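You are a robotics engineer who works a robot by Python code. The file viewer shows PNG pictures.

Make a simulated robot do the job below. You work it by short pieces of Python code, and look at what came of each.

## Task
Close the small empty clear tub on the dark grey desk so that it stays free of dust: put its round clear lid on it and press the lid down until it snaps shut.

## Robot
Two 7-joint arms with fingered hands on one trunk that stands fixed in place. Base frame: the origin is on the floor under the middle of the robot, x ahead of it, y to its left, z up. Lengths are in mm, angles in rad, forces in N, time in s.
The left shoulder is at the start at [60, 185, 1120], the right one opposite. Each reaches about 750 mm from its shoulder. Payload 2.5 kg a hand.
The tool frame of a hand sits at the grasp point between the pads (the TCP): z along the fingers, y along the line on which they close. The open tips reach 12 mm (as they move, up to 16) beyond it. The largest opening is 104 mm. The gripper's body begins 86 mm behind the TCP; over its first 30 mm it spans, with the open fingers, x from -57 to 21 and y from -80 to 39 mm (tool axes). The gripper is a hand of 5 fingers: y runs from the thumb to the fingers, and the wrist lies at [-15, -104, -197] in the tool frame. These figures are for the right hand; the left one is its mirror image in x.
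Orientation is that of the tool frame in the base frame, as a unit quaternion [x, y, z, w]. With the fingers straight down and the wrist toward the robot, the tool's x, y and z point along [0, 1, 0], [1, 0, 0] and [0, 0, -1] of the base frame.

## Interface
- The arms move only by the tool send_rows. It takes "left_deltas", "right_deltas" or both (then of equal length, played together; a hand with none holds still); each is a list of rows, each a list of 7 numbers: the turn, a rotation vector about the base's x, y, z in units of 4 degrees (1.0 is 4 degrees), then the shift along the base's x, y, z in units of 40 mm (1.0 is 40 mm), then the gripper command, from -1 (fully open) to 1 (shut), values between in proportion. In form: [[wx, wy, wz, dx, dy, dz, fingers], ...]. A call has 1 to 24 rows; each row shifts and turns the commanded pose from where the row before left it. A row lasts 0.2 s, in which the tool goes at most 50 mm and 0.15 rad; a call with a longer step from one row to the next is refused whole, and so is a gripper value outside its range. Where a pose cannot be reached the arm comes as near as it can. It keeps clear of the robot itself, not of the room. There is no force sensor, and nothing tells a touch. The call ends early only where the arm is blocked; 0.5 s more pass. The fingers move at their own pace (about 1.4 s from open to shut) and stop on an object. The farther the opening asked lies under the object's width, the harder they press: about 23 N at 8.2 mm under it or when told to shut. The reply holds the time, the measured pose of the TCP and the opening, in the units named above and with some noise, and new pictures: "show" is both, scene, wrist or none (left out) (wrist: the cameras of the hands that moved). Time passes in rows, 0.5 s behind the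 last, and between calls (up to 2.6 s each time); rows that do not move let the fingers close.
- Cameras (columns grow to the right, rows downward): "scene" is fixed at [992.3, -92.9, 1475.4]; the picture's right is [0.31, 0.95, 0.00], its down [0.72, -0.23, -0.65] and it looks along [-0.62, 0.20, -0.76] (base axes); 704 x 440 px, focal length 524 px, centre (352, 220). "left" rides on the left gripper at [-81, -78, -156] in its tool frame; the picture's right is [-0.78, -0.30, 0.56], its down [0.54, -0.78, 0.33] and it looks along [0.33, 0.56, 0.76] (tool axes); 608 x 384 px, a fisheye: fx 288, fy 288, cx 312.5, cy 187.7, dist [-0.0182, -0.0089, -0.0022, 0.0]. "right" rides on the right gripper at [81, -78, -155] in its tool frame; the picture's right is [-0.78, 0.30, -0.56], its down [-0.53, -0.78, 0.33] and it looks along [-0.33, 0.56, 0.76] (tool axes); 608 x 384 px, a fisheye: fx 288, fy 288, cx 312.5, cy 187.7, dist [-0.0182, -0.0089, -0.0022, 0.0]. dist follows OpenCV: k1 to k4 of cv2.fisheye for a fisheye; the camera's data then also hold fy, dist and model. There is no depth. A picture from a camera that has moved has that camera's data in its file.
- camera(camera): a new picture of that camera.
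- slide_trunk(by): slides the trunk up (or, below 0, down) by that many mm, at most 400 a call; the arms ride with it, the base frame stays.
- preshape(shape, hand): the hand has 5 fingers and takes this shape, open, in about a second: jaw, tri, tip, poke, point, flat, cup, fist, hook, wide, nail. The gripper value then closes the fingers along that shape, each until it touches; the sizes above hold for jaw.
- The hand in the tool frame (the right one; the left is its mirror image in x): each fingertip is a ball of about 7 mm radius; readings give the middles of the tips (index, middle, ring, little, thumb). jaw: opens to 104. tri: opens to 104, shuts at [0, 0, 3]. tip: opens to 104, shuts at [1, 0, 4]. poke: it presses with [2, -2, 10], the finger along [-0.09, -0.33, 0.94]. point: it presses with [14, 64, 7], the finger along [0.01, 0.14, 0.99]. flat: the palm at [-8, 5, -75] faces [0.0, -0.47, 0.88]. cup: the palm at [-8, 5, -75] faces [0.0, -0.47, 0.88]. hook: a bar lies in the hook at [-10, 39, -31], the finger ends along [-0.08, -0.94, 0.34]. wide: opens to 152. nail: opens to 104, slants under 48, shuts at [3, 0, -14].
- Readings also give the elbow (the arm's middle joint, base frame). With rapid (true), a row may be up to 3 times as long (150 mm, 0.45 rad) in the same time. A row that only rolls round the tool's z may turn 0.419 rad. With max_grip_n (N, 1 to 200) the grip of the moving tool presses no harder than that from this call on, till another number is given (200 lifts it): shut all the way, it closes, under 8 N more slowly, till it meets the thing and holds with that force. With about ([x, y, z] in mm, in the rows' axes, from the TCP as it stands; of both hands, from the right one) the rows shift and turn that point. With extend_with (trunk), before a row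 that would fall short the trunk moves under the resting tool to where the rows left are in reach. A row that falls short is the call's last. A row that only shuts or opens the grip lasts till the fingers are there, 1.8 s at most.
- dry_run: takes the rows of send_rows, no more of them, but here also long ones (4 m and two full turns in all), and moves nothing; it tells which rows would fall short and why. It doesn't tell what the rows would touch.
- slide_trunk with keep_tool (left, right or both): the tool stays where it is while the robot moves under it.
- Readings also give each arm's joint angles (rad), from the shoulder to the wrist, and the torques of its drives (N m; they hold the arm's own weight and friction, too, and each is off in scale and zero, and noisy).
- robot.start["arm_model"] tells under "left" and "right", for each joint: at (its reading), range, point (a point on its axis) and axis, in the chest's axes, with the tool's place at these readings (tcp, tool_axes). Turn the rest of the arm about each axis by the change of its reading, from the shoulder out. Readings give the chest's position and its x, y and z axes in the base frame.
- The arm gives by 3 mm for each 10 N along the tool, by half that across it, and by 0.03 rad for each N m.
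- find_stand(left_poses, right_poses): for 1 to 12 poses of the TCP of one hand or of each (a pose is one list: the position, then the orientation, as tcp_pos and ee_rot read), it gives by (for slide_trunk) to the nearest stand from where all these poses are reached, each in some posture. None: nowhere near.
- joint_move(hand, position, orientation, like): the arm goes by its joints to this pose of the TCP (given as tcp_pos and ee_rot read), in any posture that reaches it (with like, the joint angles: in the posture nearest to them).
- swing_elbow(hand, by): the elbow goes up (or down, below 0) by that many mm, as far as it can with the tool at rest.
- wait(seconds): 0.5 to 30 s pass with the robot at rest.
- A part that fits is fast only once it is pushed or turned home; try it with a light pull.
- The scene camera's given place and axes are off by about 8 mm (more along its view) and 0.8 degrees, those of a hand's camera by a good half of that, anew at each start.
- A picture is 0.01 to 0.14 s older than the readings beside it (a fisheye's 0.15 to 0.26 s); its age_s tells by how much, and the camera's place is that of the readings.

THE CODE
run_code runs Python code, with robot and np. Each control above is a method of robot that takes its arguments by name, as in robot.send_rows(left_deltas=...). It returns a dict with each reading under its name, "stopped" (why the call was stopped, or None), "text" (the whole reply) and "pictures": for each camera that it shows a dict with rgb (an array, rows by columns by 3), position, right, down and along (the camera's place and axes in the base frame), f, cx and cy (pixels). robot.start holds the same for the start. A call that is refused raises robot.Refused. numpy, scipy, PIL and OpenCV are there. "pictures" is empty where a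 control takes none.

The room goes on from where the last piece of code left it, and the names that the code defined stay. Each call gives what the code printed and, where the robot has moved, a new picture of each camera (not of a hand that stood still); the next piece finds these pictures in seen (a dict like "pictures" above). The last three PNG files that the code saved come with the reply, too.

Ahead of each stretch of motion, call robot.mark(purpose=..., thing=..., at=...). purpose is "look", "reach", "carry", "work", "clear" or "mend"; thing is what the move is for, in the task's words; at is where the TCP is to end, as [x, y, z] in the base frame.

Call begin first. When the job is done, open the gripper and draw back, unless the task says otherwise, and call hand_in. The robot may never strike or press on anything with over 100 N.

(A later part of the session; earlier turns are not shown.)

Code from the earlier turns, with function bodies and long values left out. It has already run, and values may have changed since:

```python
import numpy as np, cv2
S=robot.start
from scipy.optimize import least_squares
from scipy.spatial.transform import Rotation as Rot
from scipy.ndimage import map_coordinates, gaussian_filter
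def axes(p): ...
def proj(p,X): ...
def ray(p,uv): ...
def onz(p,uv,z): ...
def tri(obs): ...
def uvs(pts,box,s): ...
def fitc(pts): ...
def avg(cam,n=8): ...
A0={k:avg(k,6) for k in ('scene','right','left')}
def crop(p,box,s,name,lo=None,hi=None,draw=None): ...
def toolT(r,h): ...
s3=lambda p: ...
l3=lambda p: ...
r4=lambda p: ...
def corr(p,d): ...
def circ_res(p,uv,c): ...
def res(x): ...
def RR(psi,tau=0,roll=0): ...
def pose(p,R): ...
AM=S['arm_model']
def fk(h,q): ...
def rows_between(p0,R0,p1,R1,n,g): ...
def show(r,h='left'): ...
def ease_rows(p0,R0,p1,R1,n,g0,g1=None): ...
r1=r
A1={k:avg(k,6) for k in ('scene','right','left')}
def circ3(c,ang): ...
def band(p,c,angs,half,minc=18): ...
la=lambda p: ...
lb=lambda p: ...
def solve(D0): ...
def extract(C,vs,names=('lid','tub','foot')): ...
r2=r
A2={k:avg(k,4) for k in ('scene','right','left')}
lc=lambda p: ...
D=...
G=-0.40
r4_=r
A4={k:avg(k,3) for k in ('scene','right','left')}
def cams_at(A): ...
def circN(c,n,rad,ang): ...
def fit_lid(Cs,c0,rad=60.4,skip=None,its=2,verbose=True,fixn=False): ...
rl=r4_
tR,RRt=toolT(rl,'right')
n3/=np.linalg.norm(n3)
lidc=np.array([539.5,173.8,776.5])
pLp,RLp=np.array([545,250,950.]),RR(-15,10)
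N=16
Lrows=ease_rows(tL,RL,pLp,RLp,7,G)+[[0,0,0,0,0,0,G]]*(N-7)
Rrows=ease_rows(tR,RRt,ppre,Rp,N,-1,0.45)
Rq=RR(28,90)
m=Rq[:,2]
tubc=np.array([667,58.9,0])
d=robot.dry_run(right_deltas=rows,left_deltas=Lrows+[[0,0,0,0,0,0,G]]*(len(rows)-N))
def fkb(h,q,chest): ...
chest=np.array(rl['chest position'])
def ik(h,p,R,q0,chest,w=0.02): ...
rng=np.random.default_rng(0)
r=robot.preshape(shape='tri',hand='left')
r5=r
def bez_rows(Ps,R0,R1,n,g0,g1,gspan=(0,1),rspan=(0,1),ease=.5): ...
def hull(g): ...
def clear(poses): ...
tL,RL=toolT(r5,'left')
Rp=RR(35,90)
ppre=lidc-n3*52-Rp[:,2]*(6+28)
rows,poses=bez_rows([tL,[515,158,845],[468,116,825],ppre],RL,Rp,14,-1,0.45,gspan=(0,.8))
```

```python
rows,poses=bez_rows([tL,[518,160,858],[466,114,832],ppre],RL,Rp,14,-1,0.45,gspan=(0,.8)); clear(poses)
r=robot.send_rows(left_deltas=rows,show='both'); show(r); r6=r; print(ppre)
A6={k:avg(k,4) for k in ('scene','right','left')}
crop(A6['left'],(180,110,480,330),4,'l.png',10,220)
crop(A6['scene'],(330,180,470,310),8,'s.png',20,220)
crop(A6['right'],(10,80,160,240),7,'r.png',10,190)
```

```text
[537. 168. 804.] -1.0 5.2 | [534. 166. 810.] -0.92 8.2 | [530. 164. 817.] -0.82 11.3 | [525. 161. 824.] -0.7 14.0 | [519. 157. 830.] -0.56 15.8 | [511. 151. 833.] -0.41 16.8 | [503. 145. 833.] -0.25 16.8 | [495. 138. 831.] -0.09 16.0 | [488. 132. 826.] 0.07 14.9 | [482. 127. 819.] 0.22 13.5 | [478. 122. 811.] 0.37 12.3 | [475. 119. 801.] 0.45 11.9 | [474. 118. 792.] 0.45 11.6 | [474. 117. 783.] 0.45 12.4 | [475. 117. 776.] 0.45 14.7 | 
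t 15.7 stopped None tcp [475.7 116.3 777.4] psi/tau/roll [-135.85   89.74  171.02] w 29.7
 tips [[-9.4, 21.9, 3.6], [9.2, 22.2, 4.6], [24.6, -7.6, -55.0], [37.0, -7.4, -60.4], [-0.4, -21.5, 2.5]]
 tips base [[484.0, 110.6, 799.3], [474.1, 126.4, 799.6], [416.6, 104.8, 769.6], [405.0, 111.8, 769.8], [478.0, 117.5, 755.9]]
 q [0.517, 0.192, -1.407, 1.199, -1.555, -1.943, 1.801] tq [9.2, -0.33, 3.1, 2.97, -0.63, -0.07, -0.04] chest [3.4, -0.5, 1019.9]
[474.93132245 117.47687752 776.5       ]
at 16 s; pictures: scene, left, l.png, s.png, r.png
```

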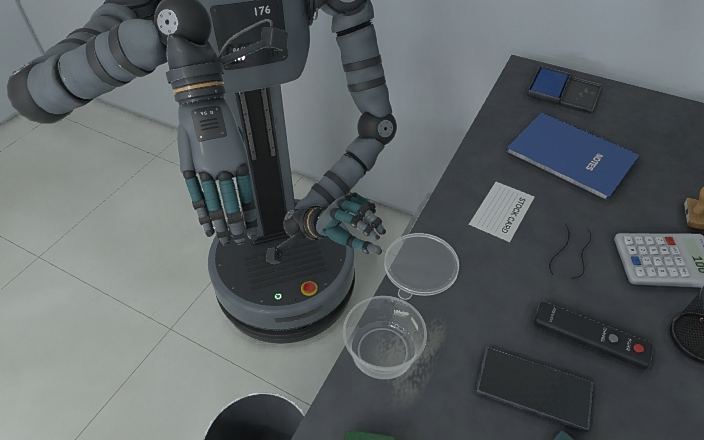

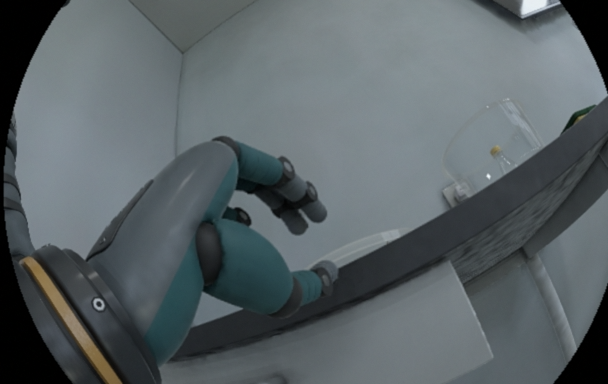

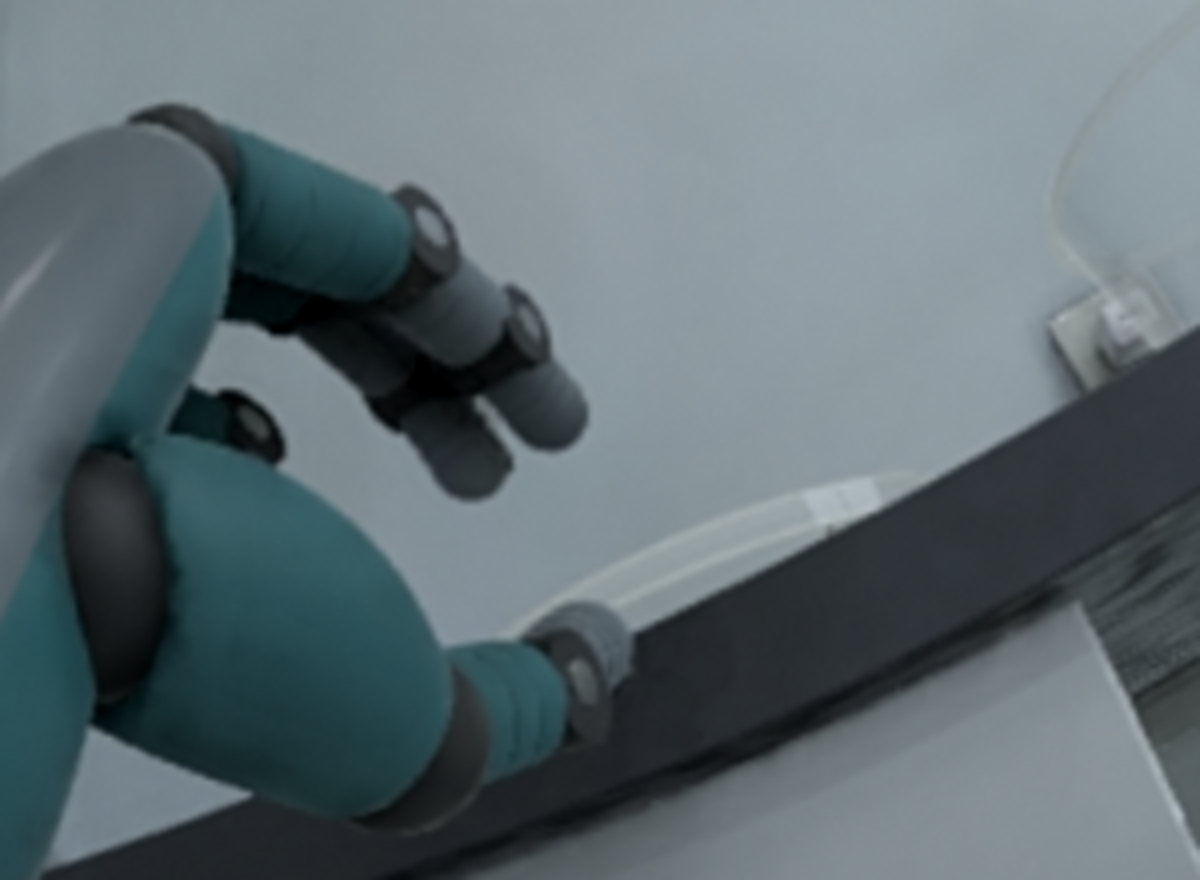

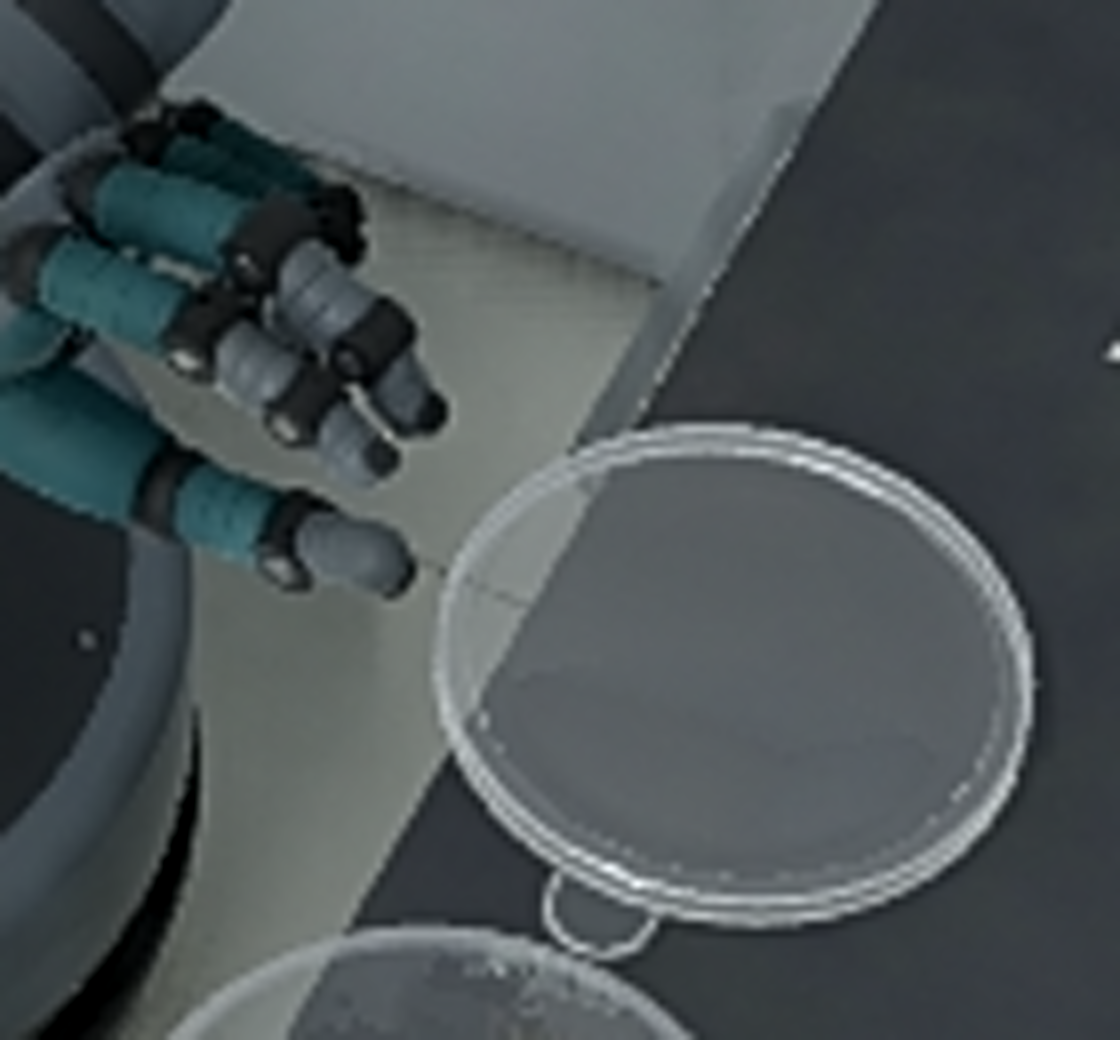

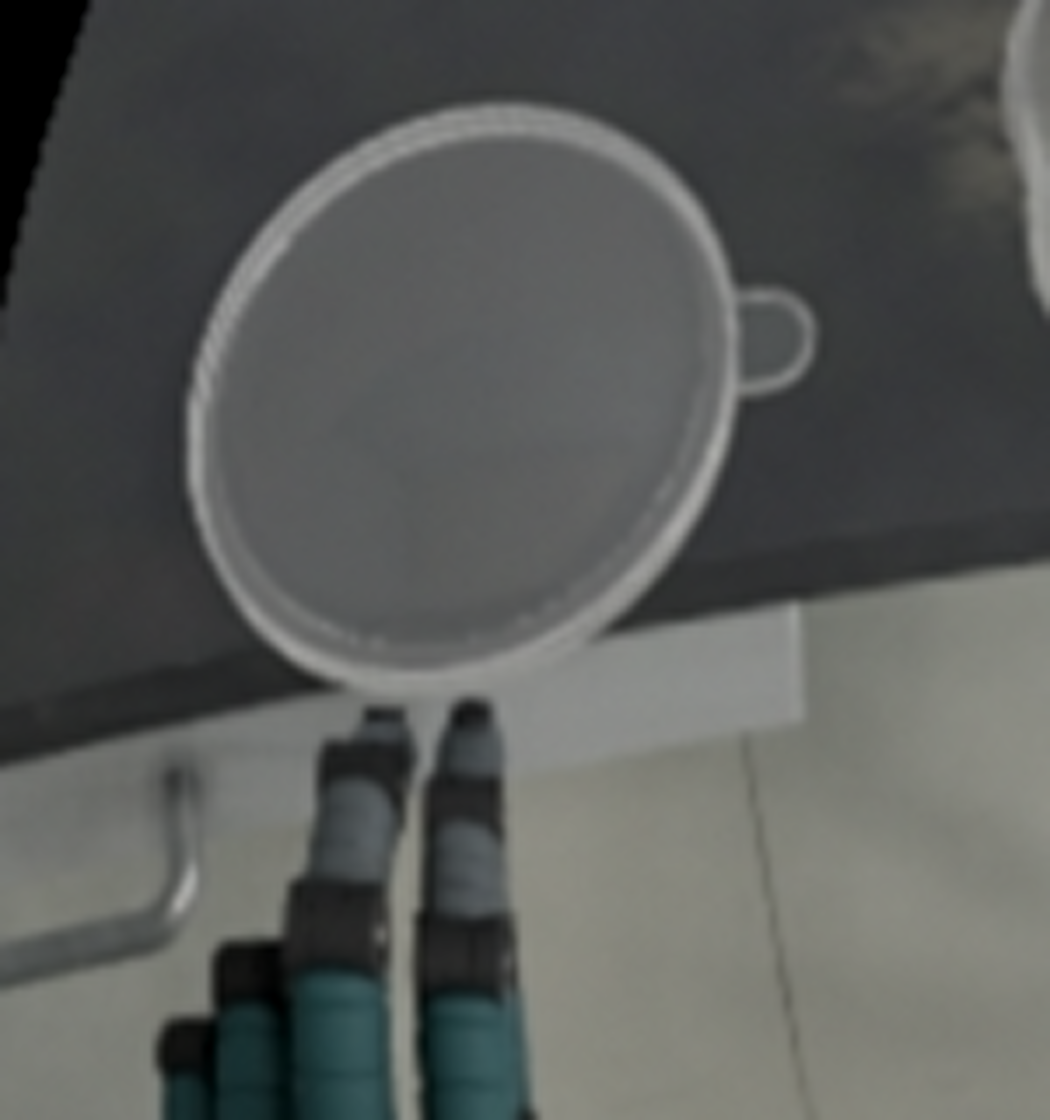

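```python
C6=cams_at(A6); t,R=toolT(r6,'left'); T=t+np.array(r6['left_fingertips'])@R.T
ed=np.array([[*(459.8*n3[:2]+s*np.array([-.708,.706])),771.2] for s in np.arange(-420,-150,15)])
ang=np.arange(0,6.28,.15)
def dr(p): return [(proj(p,T[[0,1,4]]),(255,0,0)),(proj(p,ed),(0,255,0)),(proj(p,circ3([539.5,173.8,771.7,60.4],ang)),(255,255,0)),(proj(p,circ3([539.5,173.8,778.2,60.4],ang)),(0,255,255))]
crop(A6['left'],(270,170,450,310),6,'l.png',10,220,draw=dr(C6['left']))
crop(A6['scene'],(350,210,470,310),8,'s.png',20,220,draw=dr(C6['scene']))
crop(A6['right'],(20,130,130,210),9,'r.png',10,190,draw=dr(C6['right']))
```

```text
at 16 s; pictures: l.png, s.png, r.png
```

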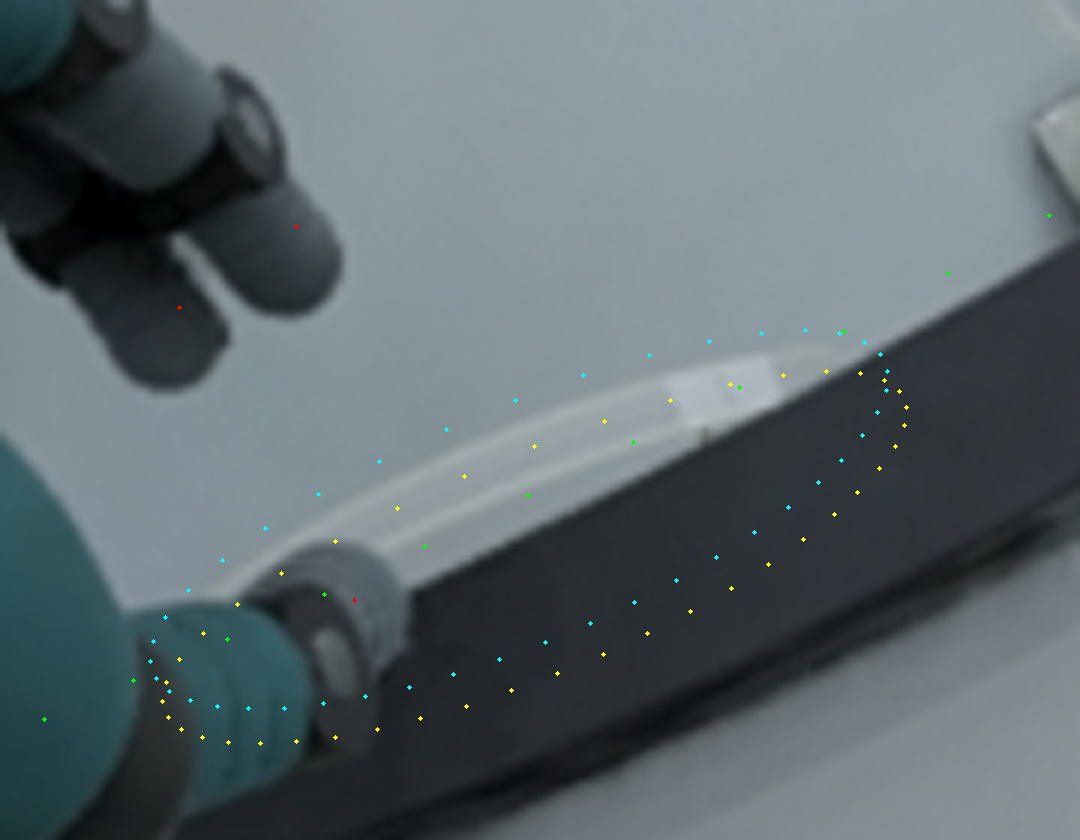

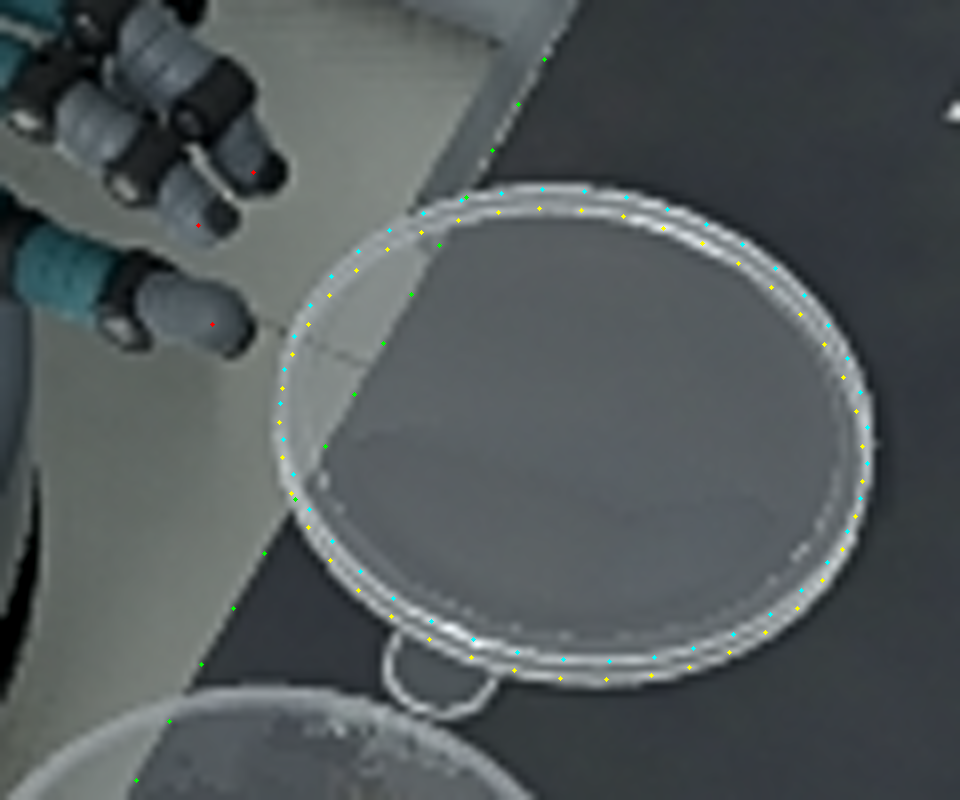

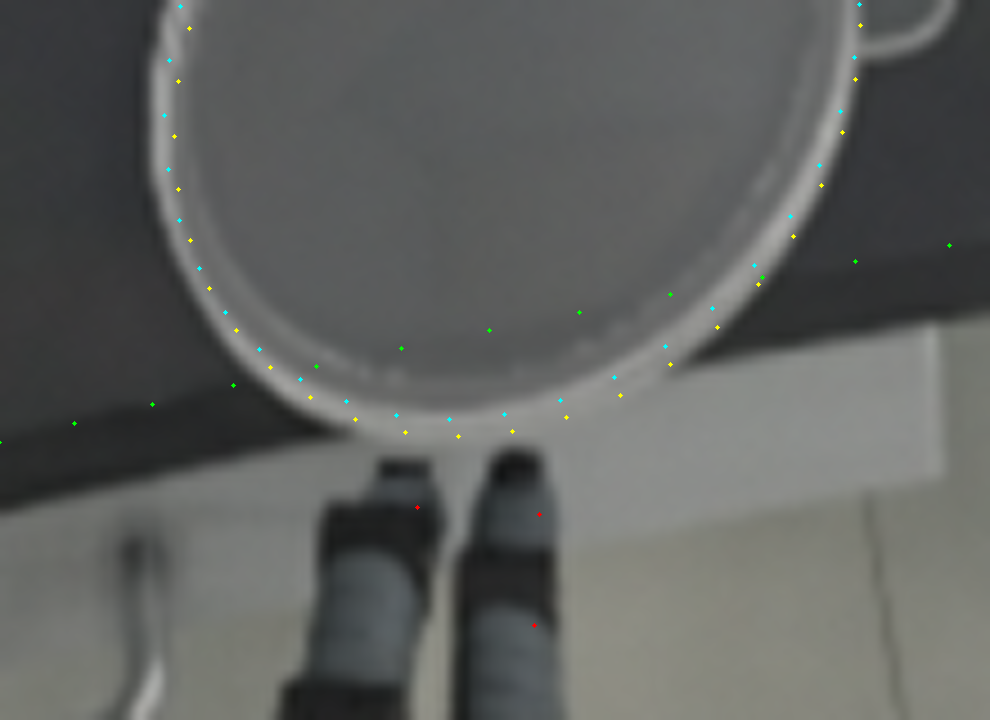

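```python
for A,rr in ((A0,S),(A1,r1),(A2,r2),(A4,r4_),(A6,r6)):
    t,R=toolT(rr,'left'); p=A['left']; print((R.T@(p['position']-t)).round(1),(R.T@p['along']).round(4))
t,R=toolT(r6,'left')
sa=lambda p:uvs([p],(350,210),8)[0]; ra=lambda p:uvs([p],(20,130),9)[0]; ll=lambda p:uvs([p],(270,170),6)[0]
for i,(s_,r_) in enumerate((((198,212),(517,500)),((251,165),(404,492)))):
    X,e=tri([(C6['scene'],sa(s_)),(C6['right'],ra(r_))]); print(X.round(1),(X-T[i]).round(1),((X-T[i])@n3).round(1),e)
print(onz(C6['scene'],sa((222,322)),T[4][2])-T[4])
for D_ in (D['left'],np.zeros(6)):
    p=corr(A6['left'],D_); print((proj(p,T[[0,1,4]])-np.array([ll((285,262)),ll((168,330)),ll((345,607))])).round(1))
crop(A6['left'],(180,110,380,330),4,'l.png',10,220); crop(A4['left'],(180,110,380,330),4,'l2.png',10,220)
```

```text
[ -81.6  -77.  -154.7] [0.3308 0.5566 0.762 ]
[ -81.2  -76.7 -154.2] [0.3329 0.5575 0.7606]
[ -81.3  -75.9 -155. ] [0.3319 0.5567 0.7616]
[ -80.6  -77.1 -155.3] [0.3343 0.5548 0.7618]
[ -81.3  -78.7 -155.8] [0.3353 0.5563 0.7604]
[483.  111.9 802.9] [-1.   1.3  3.6] 0.2 [array([ 0.6, -0.3]), array([0.7, 0.5])]
[474.1 126.9 802.6] [0.  0.5 3. ] 0.4 [array([ 0.6, -0.4]), array([0.7, 0.5])]
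[[0.18906736 2.23502409 0.        ]]
[[ 1.9 -6. ]
 [ 1.8 -3.9]
 [ 1.5 -1.2]]
[[ 0.4 -6.4]
 [ 0.5 -4.7]
 [-1.  -2.6]]
at 16 s; pictures: l.png, l2.png
```

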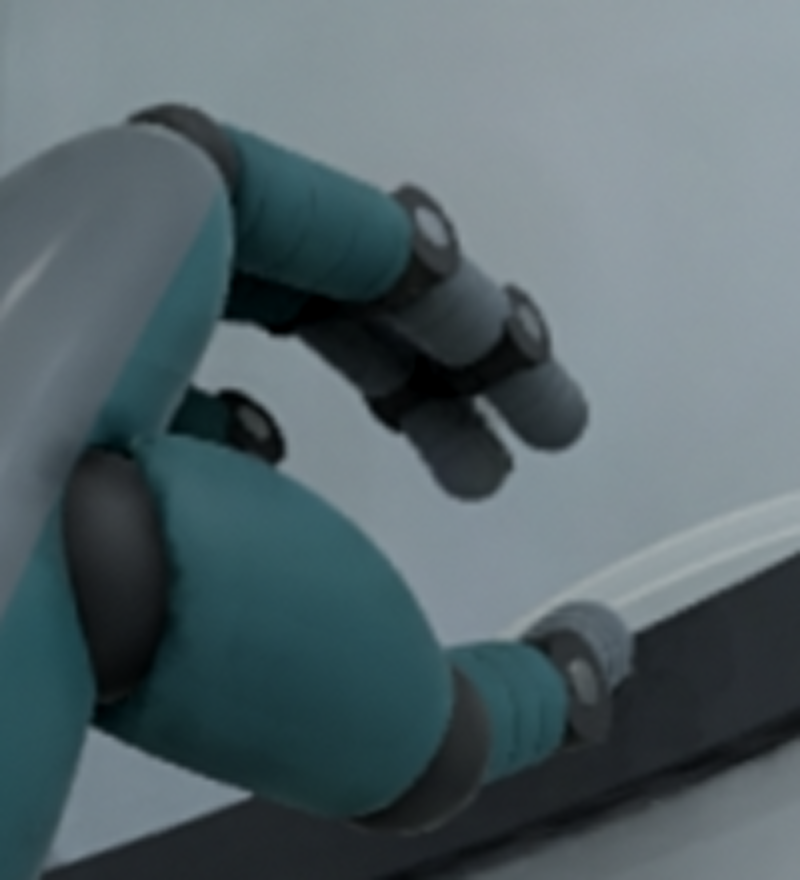

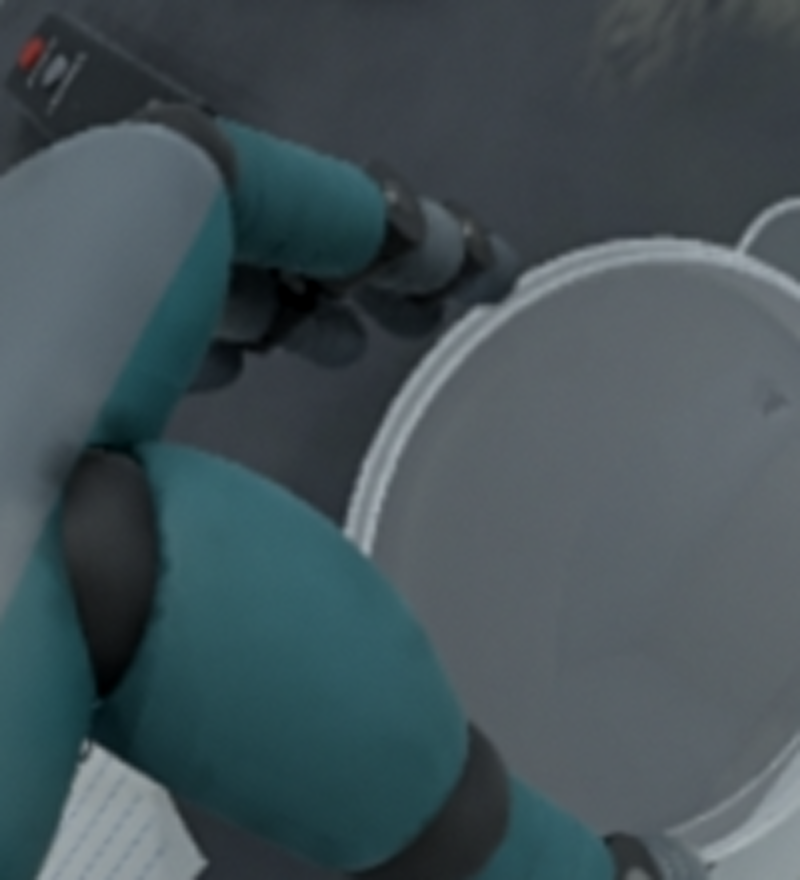

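```python
robot.mark(purpose='reach',thing='round clear lid',at=[500,133.4,775.5])
t,R=toolT(r6,'left'); d=Rp[:,2]*29.5+[0,0,-2]
rows=[[0,0,0,*map(float,d*k/40),0.45] for k in (.3,.35,.25,.1)]+[[0,0,0,0,0,0,1.0]]*2
r=robot.send_rows(left_deltas=rows,max_grip_n=12,show='both'); show(r); r7=r
def look(n=3,lb=(220,140,480,330),sb=(350,200,470,310),rb=(20,80,160,220)):
    A={k:avg(k,n) for k in ('scene','right','left')}
    crop(A['left'],lb,max(2,1100//(lb[2]-lb[0])),'l.png',10,220); crop(A['scene'],sb,1000//(sb[2]-sb[0]),'s.png',20,220); crop(A['right'],rb,1000//(rb[2]-rb[0]),'r.png',10,190)
    return A
A7=look()
```

```text
t 18.8 stopped None tcp [499.  132.9 777.8] psi/tau/roll [-135.74   89.74  171.13] w 3.1
 tips [[-8.9, 6.9, 3.3], [9.2, 8.0, 3.0], [25.0, -7.6, -57.6], [36.0, -7.1, -64.1], [-0.1, -8.7, 3.6]]
 tips base [[506.8, 127.5, 784.7], [496.1, 142.1, 785.8], [437.6, 120.0, 770.0], [425.9, 125.2, 770.4], [502.0, 134.9, 769.1]]
 q [0.48, 0.187, -1.255, 1.134, -1.621, -1.824, 1.874] tq [9.24, -1.12, 2.76, 2.69, -0.57, -0.25, 0.0] chest [3.5, -0.4, 1020.4]
at 19 s; pictures: scene, left, l.png, s.png, r.png
```

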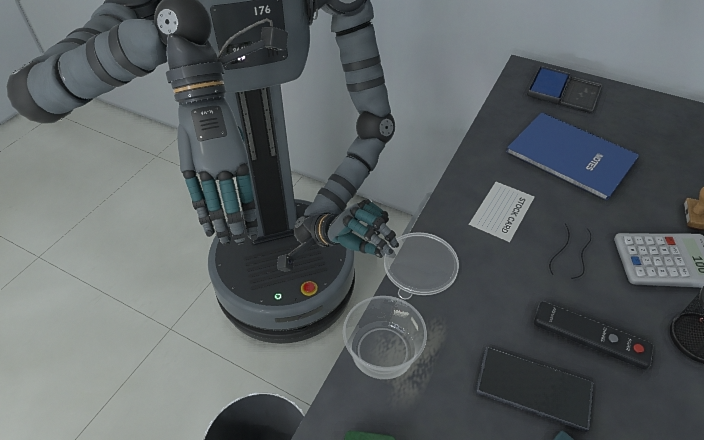

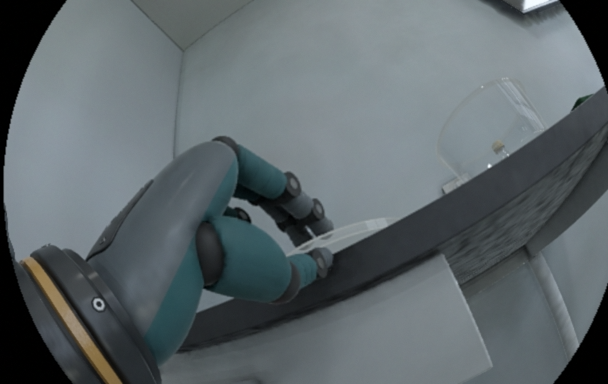

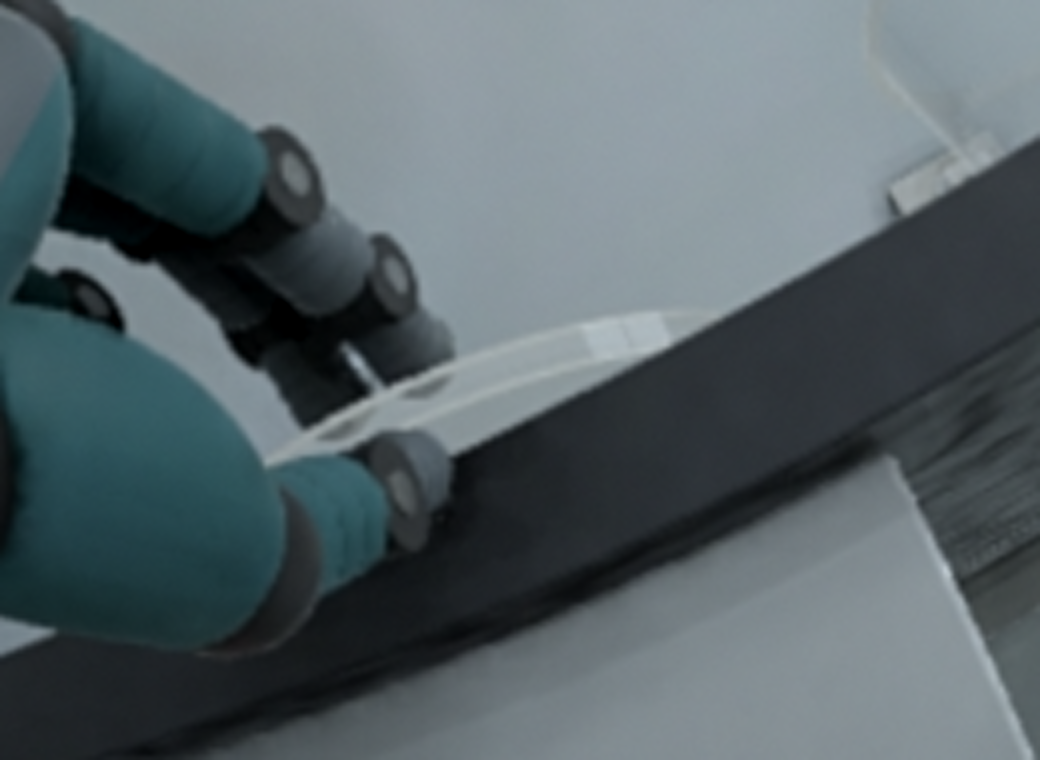

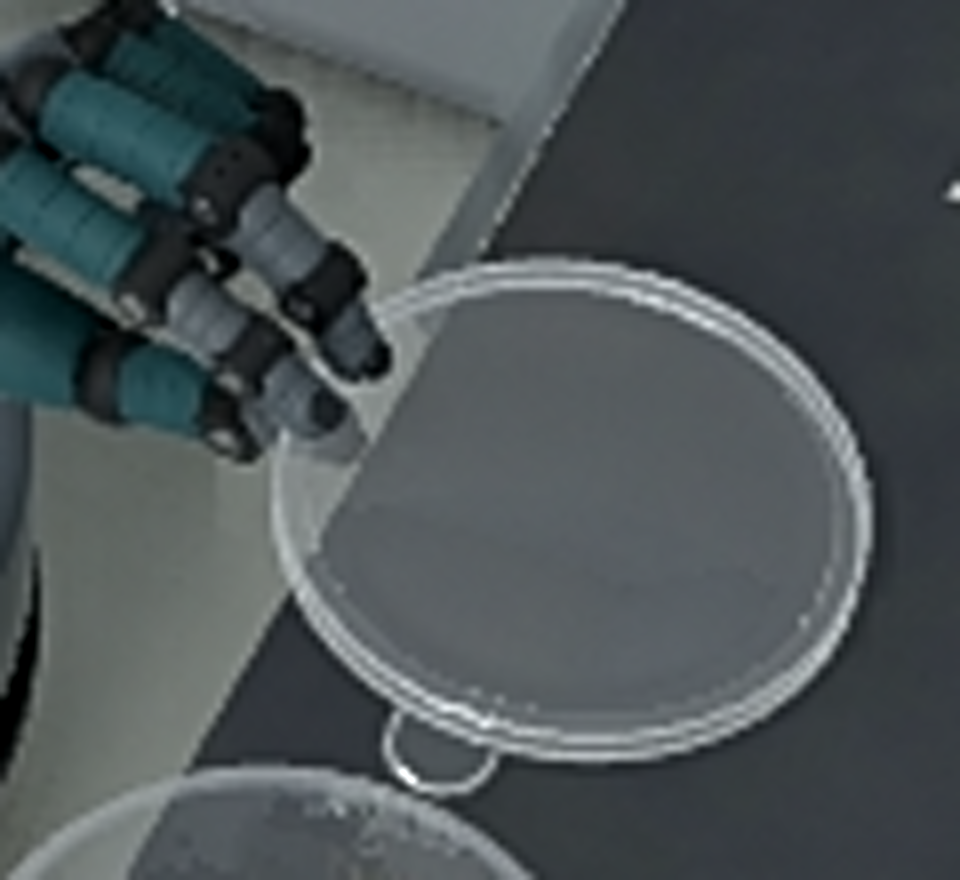

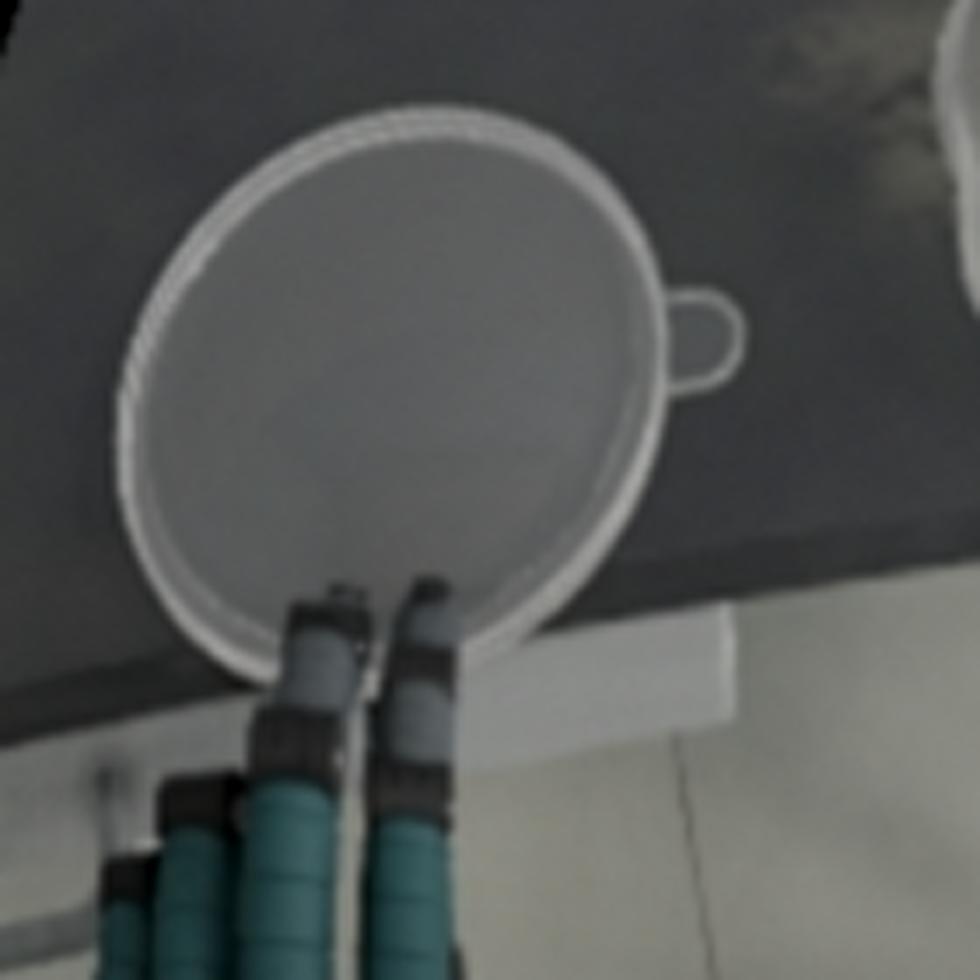

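```python
robot.mark(purpose='carry',thing='round clear lid',at=[602,36,835])
rows=[[0,0,0,a/40,b/40,c/40,1.0] for a,b,c in ((0,0,4),(0,0,8),(0,0,12),(2,0,16),(5,0,16),(6,-1,12),(4,-1,6))]
r=robot.send_rows(left_deltas=rows,show='both'); show(r); r8=r
A8=look(sb=(370,170,510,300),rb=(20,50,160,190))
def fit_lid2(Cs,c0,n0=(0,0),its=4,rad=60.4,verbose=True):
    x=np.r_[c0[:3],n0].astype(float)
    def rs(p,uv,x):
        n=np.array([x[3],x[4],1.]); d=ray(p,uv); tt=((x[:3]-p['position'])@n)/(d@n); Q=p['position']+d*tt[:,None]
        return np.linalg.norm(Q-x[:3],axis=1)-rad
    for it in range(its):
        ob={}
        for k,p in Cs.items():
            sc=p['f']/np.linalg.norm(x[:3]-p['position']); g=p['rgb'].astype(float).mean(2); out=[]; half=4+5*sc
            for a in np.radians(np.arange(0,360,6)):
                u0,u1,u2=proj(p,circN(x[:3],[x[3],x[4],1],rad,np.array([a,a-.02,a+.02]))); tg=(u2-u1); tg/=np.linalg.norm(tg); nn=np.array([tg[1],-tg[0]])
                s=np.arange(-half,half+.01,.1); pr=np.mean([map_coordinates(g,[u0[1]+s*nn[1]+kk*tg[1],u0[0]+s*nn[0]+kk*tg[0]],order=1,mode='nearest') for kk in (-1,0,1)],0)
                bi,bo=np.median(pr[:10]),np.median(pr[-10:]); pk=pr[8:-8].max()
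                if pk-max(bi,bo)<20: continue
                si,so=s[np.where(pr>(pk+bi)/2)[0][0]],s[np.where(pr>(pk+bo)/2)[0][-1]]
                if si<-half+.8 or so>half-.8 or so-si>2.5+5.5*sc: continue
                out.append(u0+nn*(si+so)/2)
            if len(out)>3: ob[k]=np.array(out)
        s=least_squares(lambda x:np.concatenate([rs(Cs[k],uv,x)/(np.linalg.norm(x[:3]-Cs[k]['position'])/Cs[k]['f']*.4) for k,uv in ob.items()]),x,loss='cauchy',x_scale='jac'); x=s.x
    if verbose: print('lid',x[:3].round(2),'normal tilt deg',np.degrees(x[3:]).round(2),{k:(len(uv),float(np.median(np.abs(rs(Cs[k],uv,x))).round(2))) for k,uv in ob.items()})
    return x,ob
t,R=toolT(r8,'left'); Cs=cams_at(A8)
x8,ob=fit_lid2({k:Cs[k] for k in ('scene','right')},t+[40,41,-1]); print('in tool',(R.T@(x8[:3]-t)).round(1),np.degrees(R.T@np.r_[x8[3:],1]).round(1))
```

```text
t 20.6 stopped None tcp [517.7 130.2 850.6] psi/tau/roll [-117.36   89.84  152.64] w 0.5
 tips [[-7.9, 5.5, 3.9], [8.9, 6.7, 3.0], [24.4, -4.9, -65.2], [37.3, -4.5, -70.3], [0.8, -6.1, 1.7]]
 tips base [[525.4, 126.0, 856.1], [515.0, 139.2, 857.3], [450.4, 112.5, 845.6], [438.8, 120.1, 846.0], [518.6, 131.9, 844.5]]
 q [0.52, 0.253, -1.145, 1.428, -1.639, -1.677, 1.635] tq [10.38, -1.06, 3.42, 3.26, -0.78, -0.1, 0.04] chest [3.6, -0.3, 1020.2]
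lid [548.78 169.03 825.14] normal tilt deg [22.83 16.53] {'scene': (54, 0.21), 'right': (37, 0.74)}
in tool [ 13.7 -25.6  47.7] [ 0.4 57.2 28.3]
at 21 s; pictures: scene, left, l.png, s.png, r.png
```

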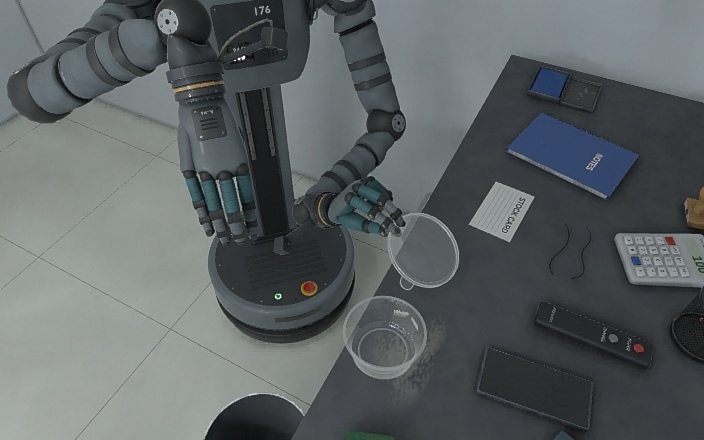

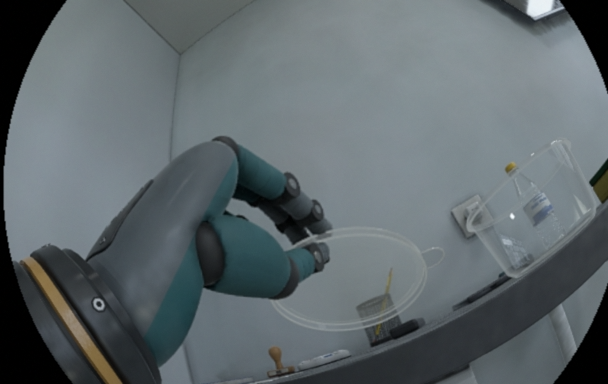

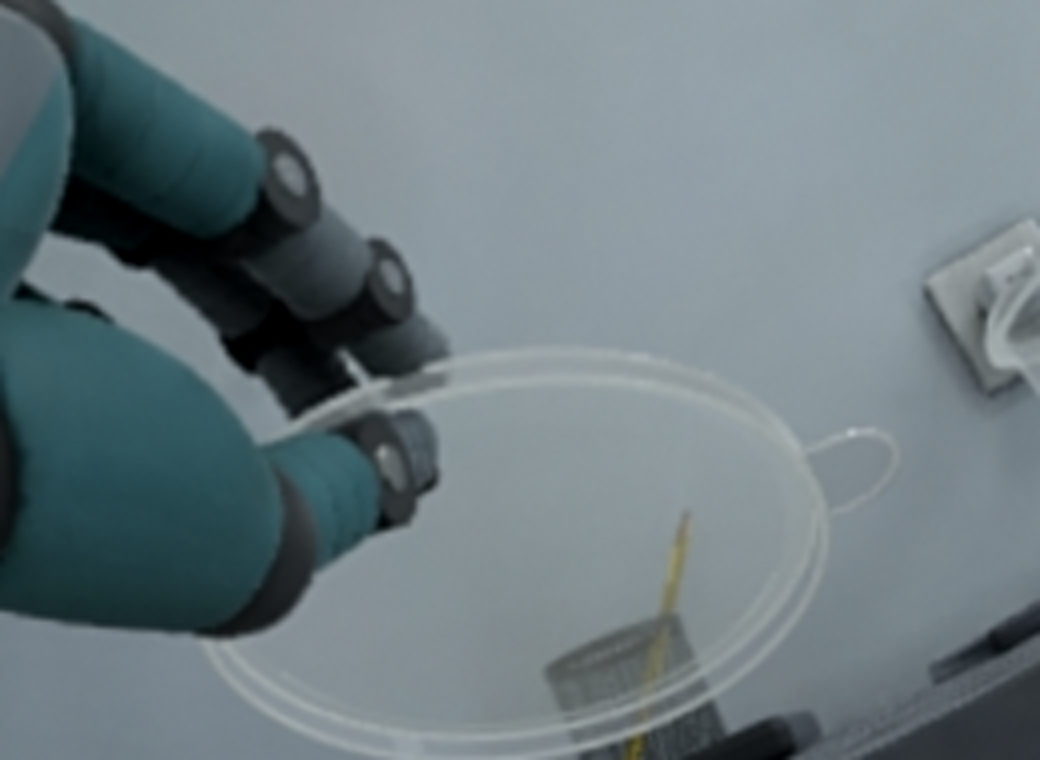

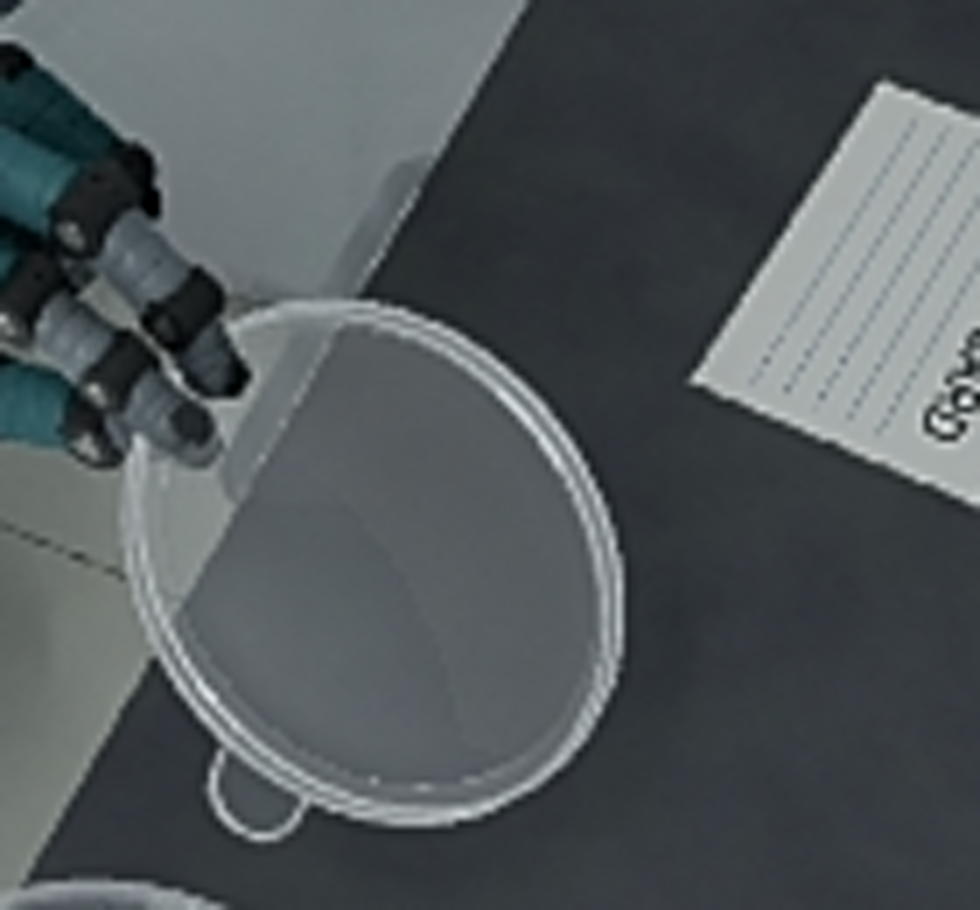

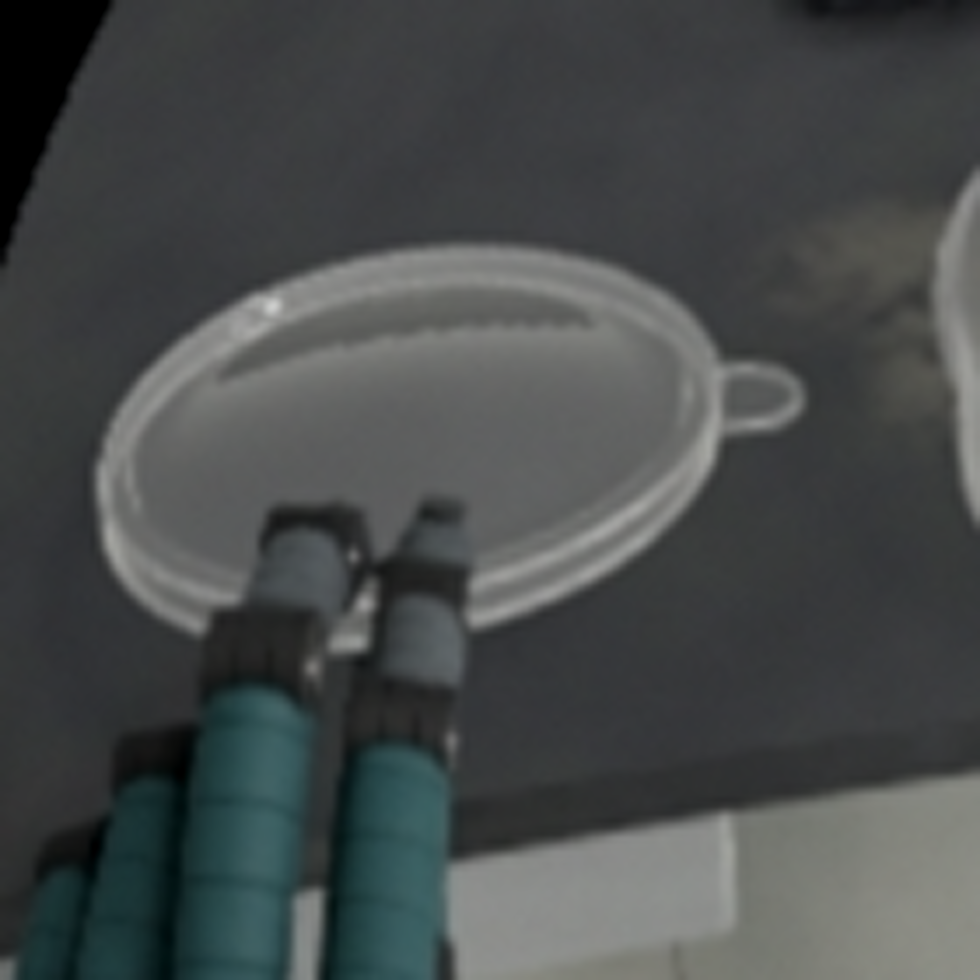

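```python
Cs=cams_at(A8); ang=np.arange(0,6.28,.12); t,R=toolT(r8,'left'); T=t+np.array(r8['left_fingertips'])@R.T
nn=np.r_[x8[3:],1]; nn/=np.linalg.norm(nn)
def dr(p): return [(proj(p,T[[0,1,4]]),(255,0,0)),(proj(p,circ3([667,58.9,831.5,58.3],ang)),(0,255,0)),(proj(p,circ3([667,58.9,771.2,45],ang)),(0,255,0)),(proj(p,circN(x8[:3]+3.3*nn,nn,60.4,ang)),(0,255,255)),(proj(p,circN(x8[:3]-3.3*nn,nn,60.4,ang)),(255,255,0))]
crop(A8['left'],(455,130,608,290),7,'l.png',60,200,draw=dr(Cs['left']))
crop(A8['left'],(260,190,455,340),6,'l2.png',30,200,draw=dr(Cs['left']))
crop(A8['left'],(455,130,608,290),7,'l3.png',60,200)
```

```text
at 21 s; pictures: l.png, l2.png, l3.png
```

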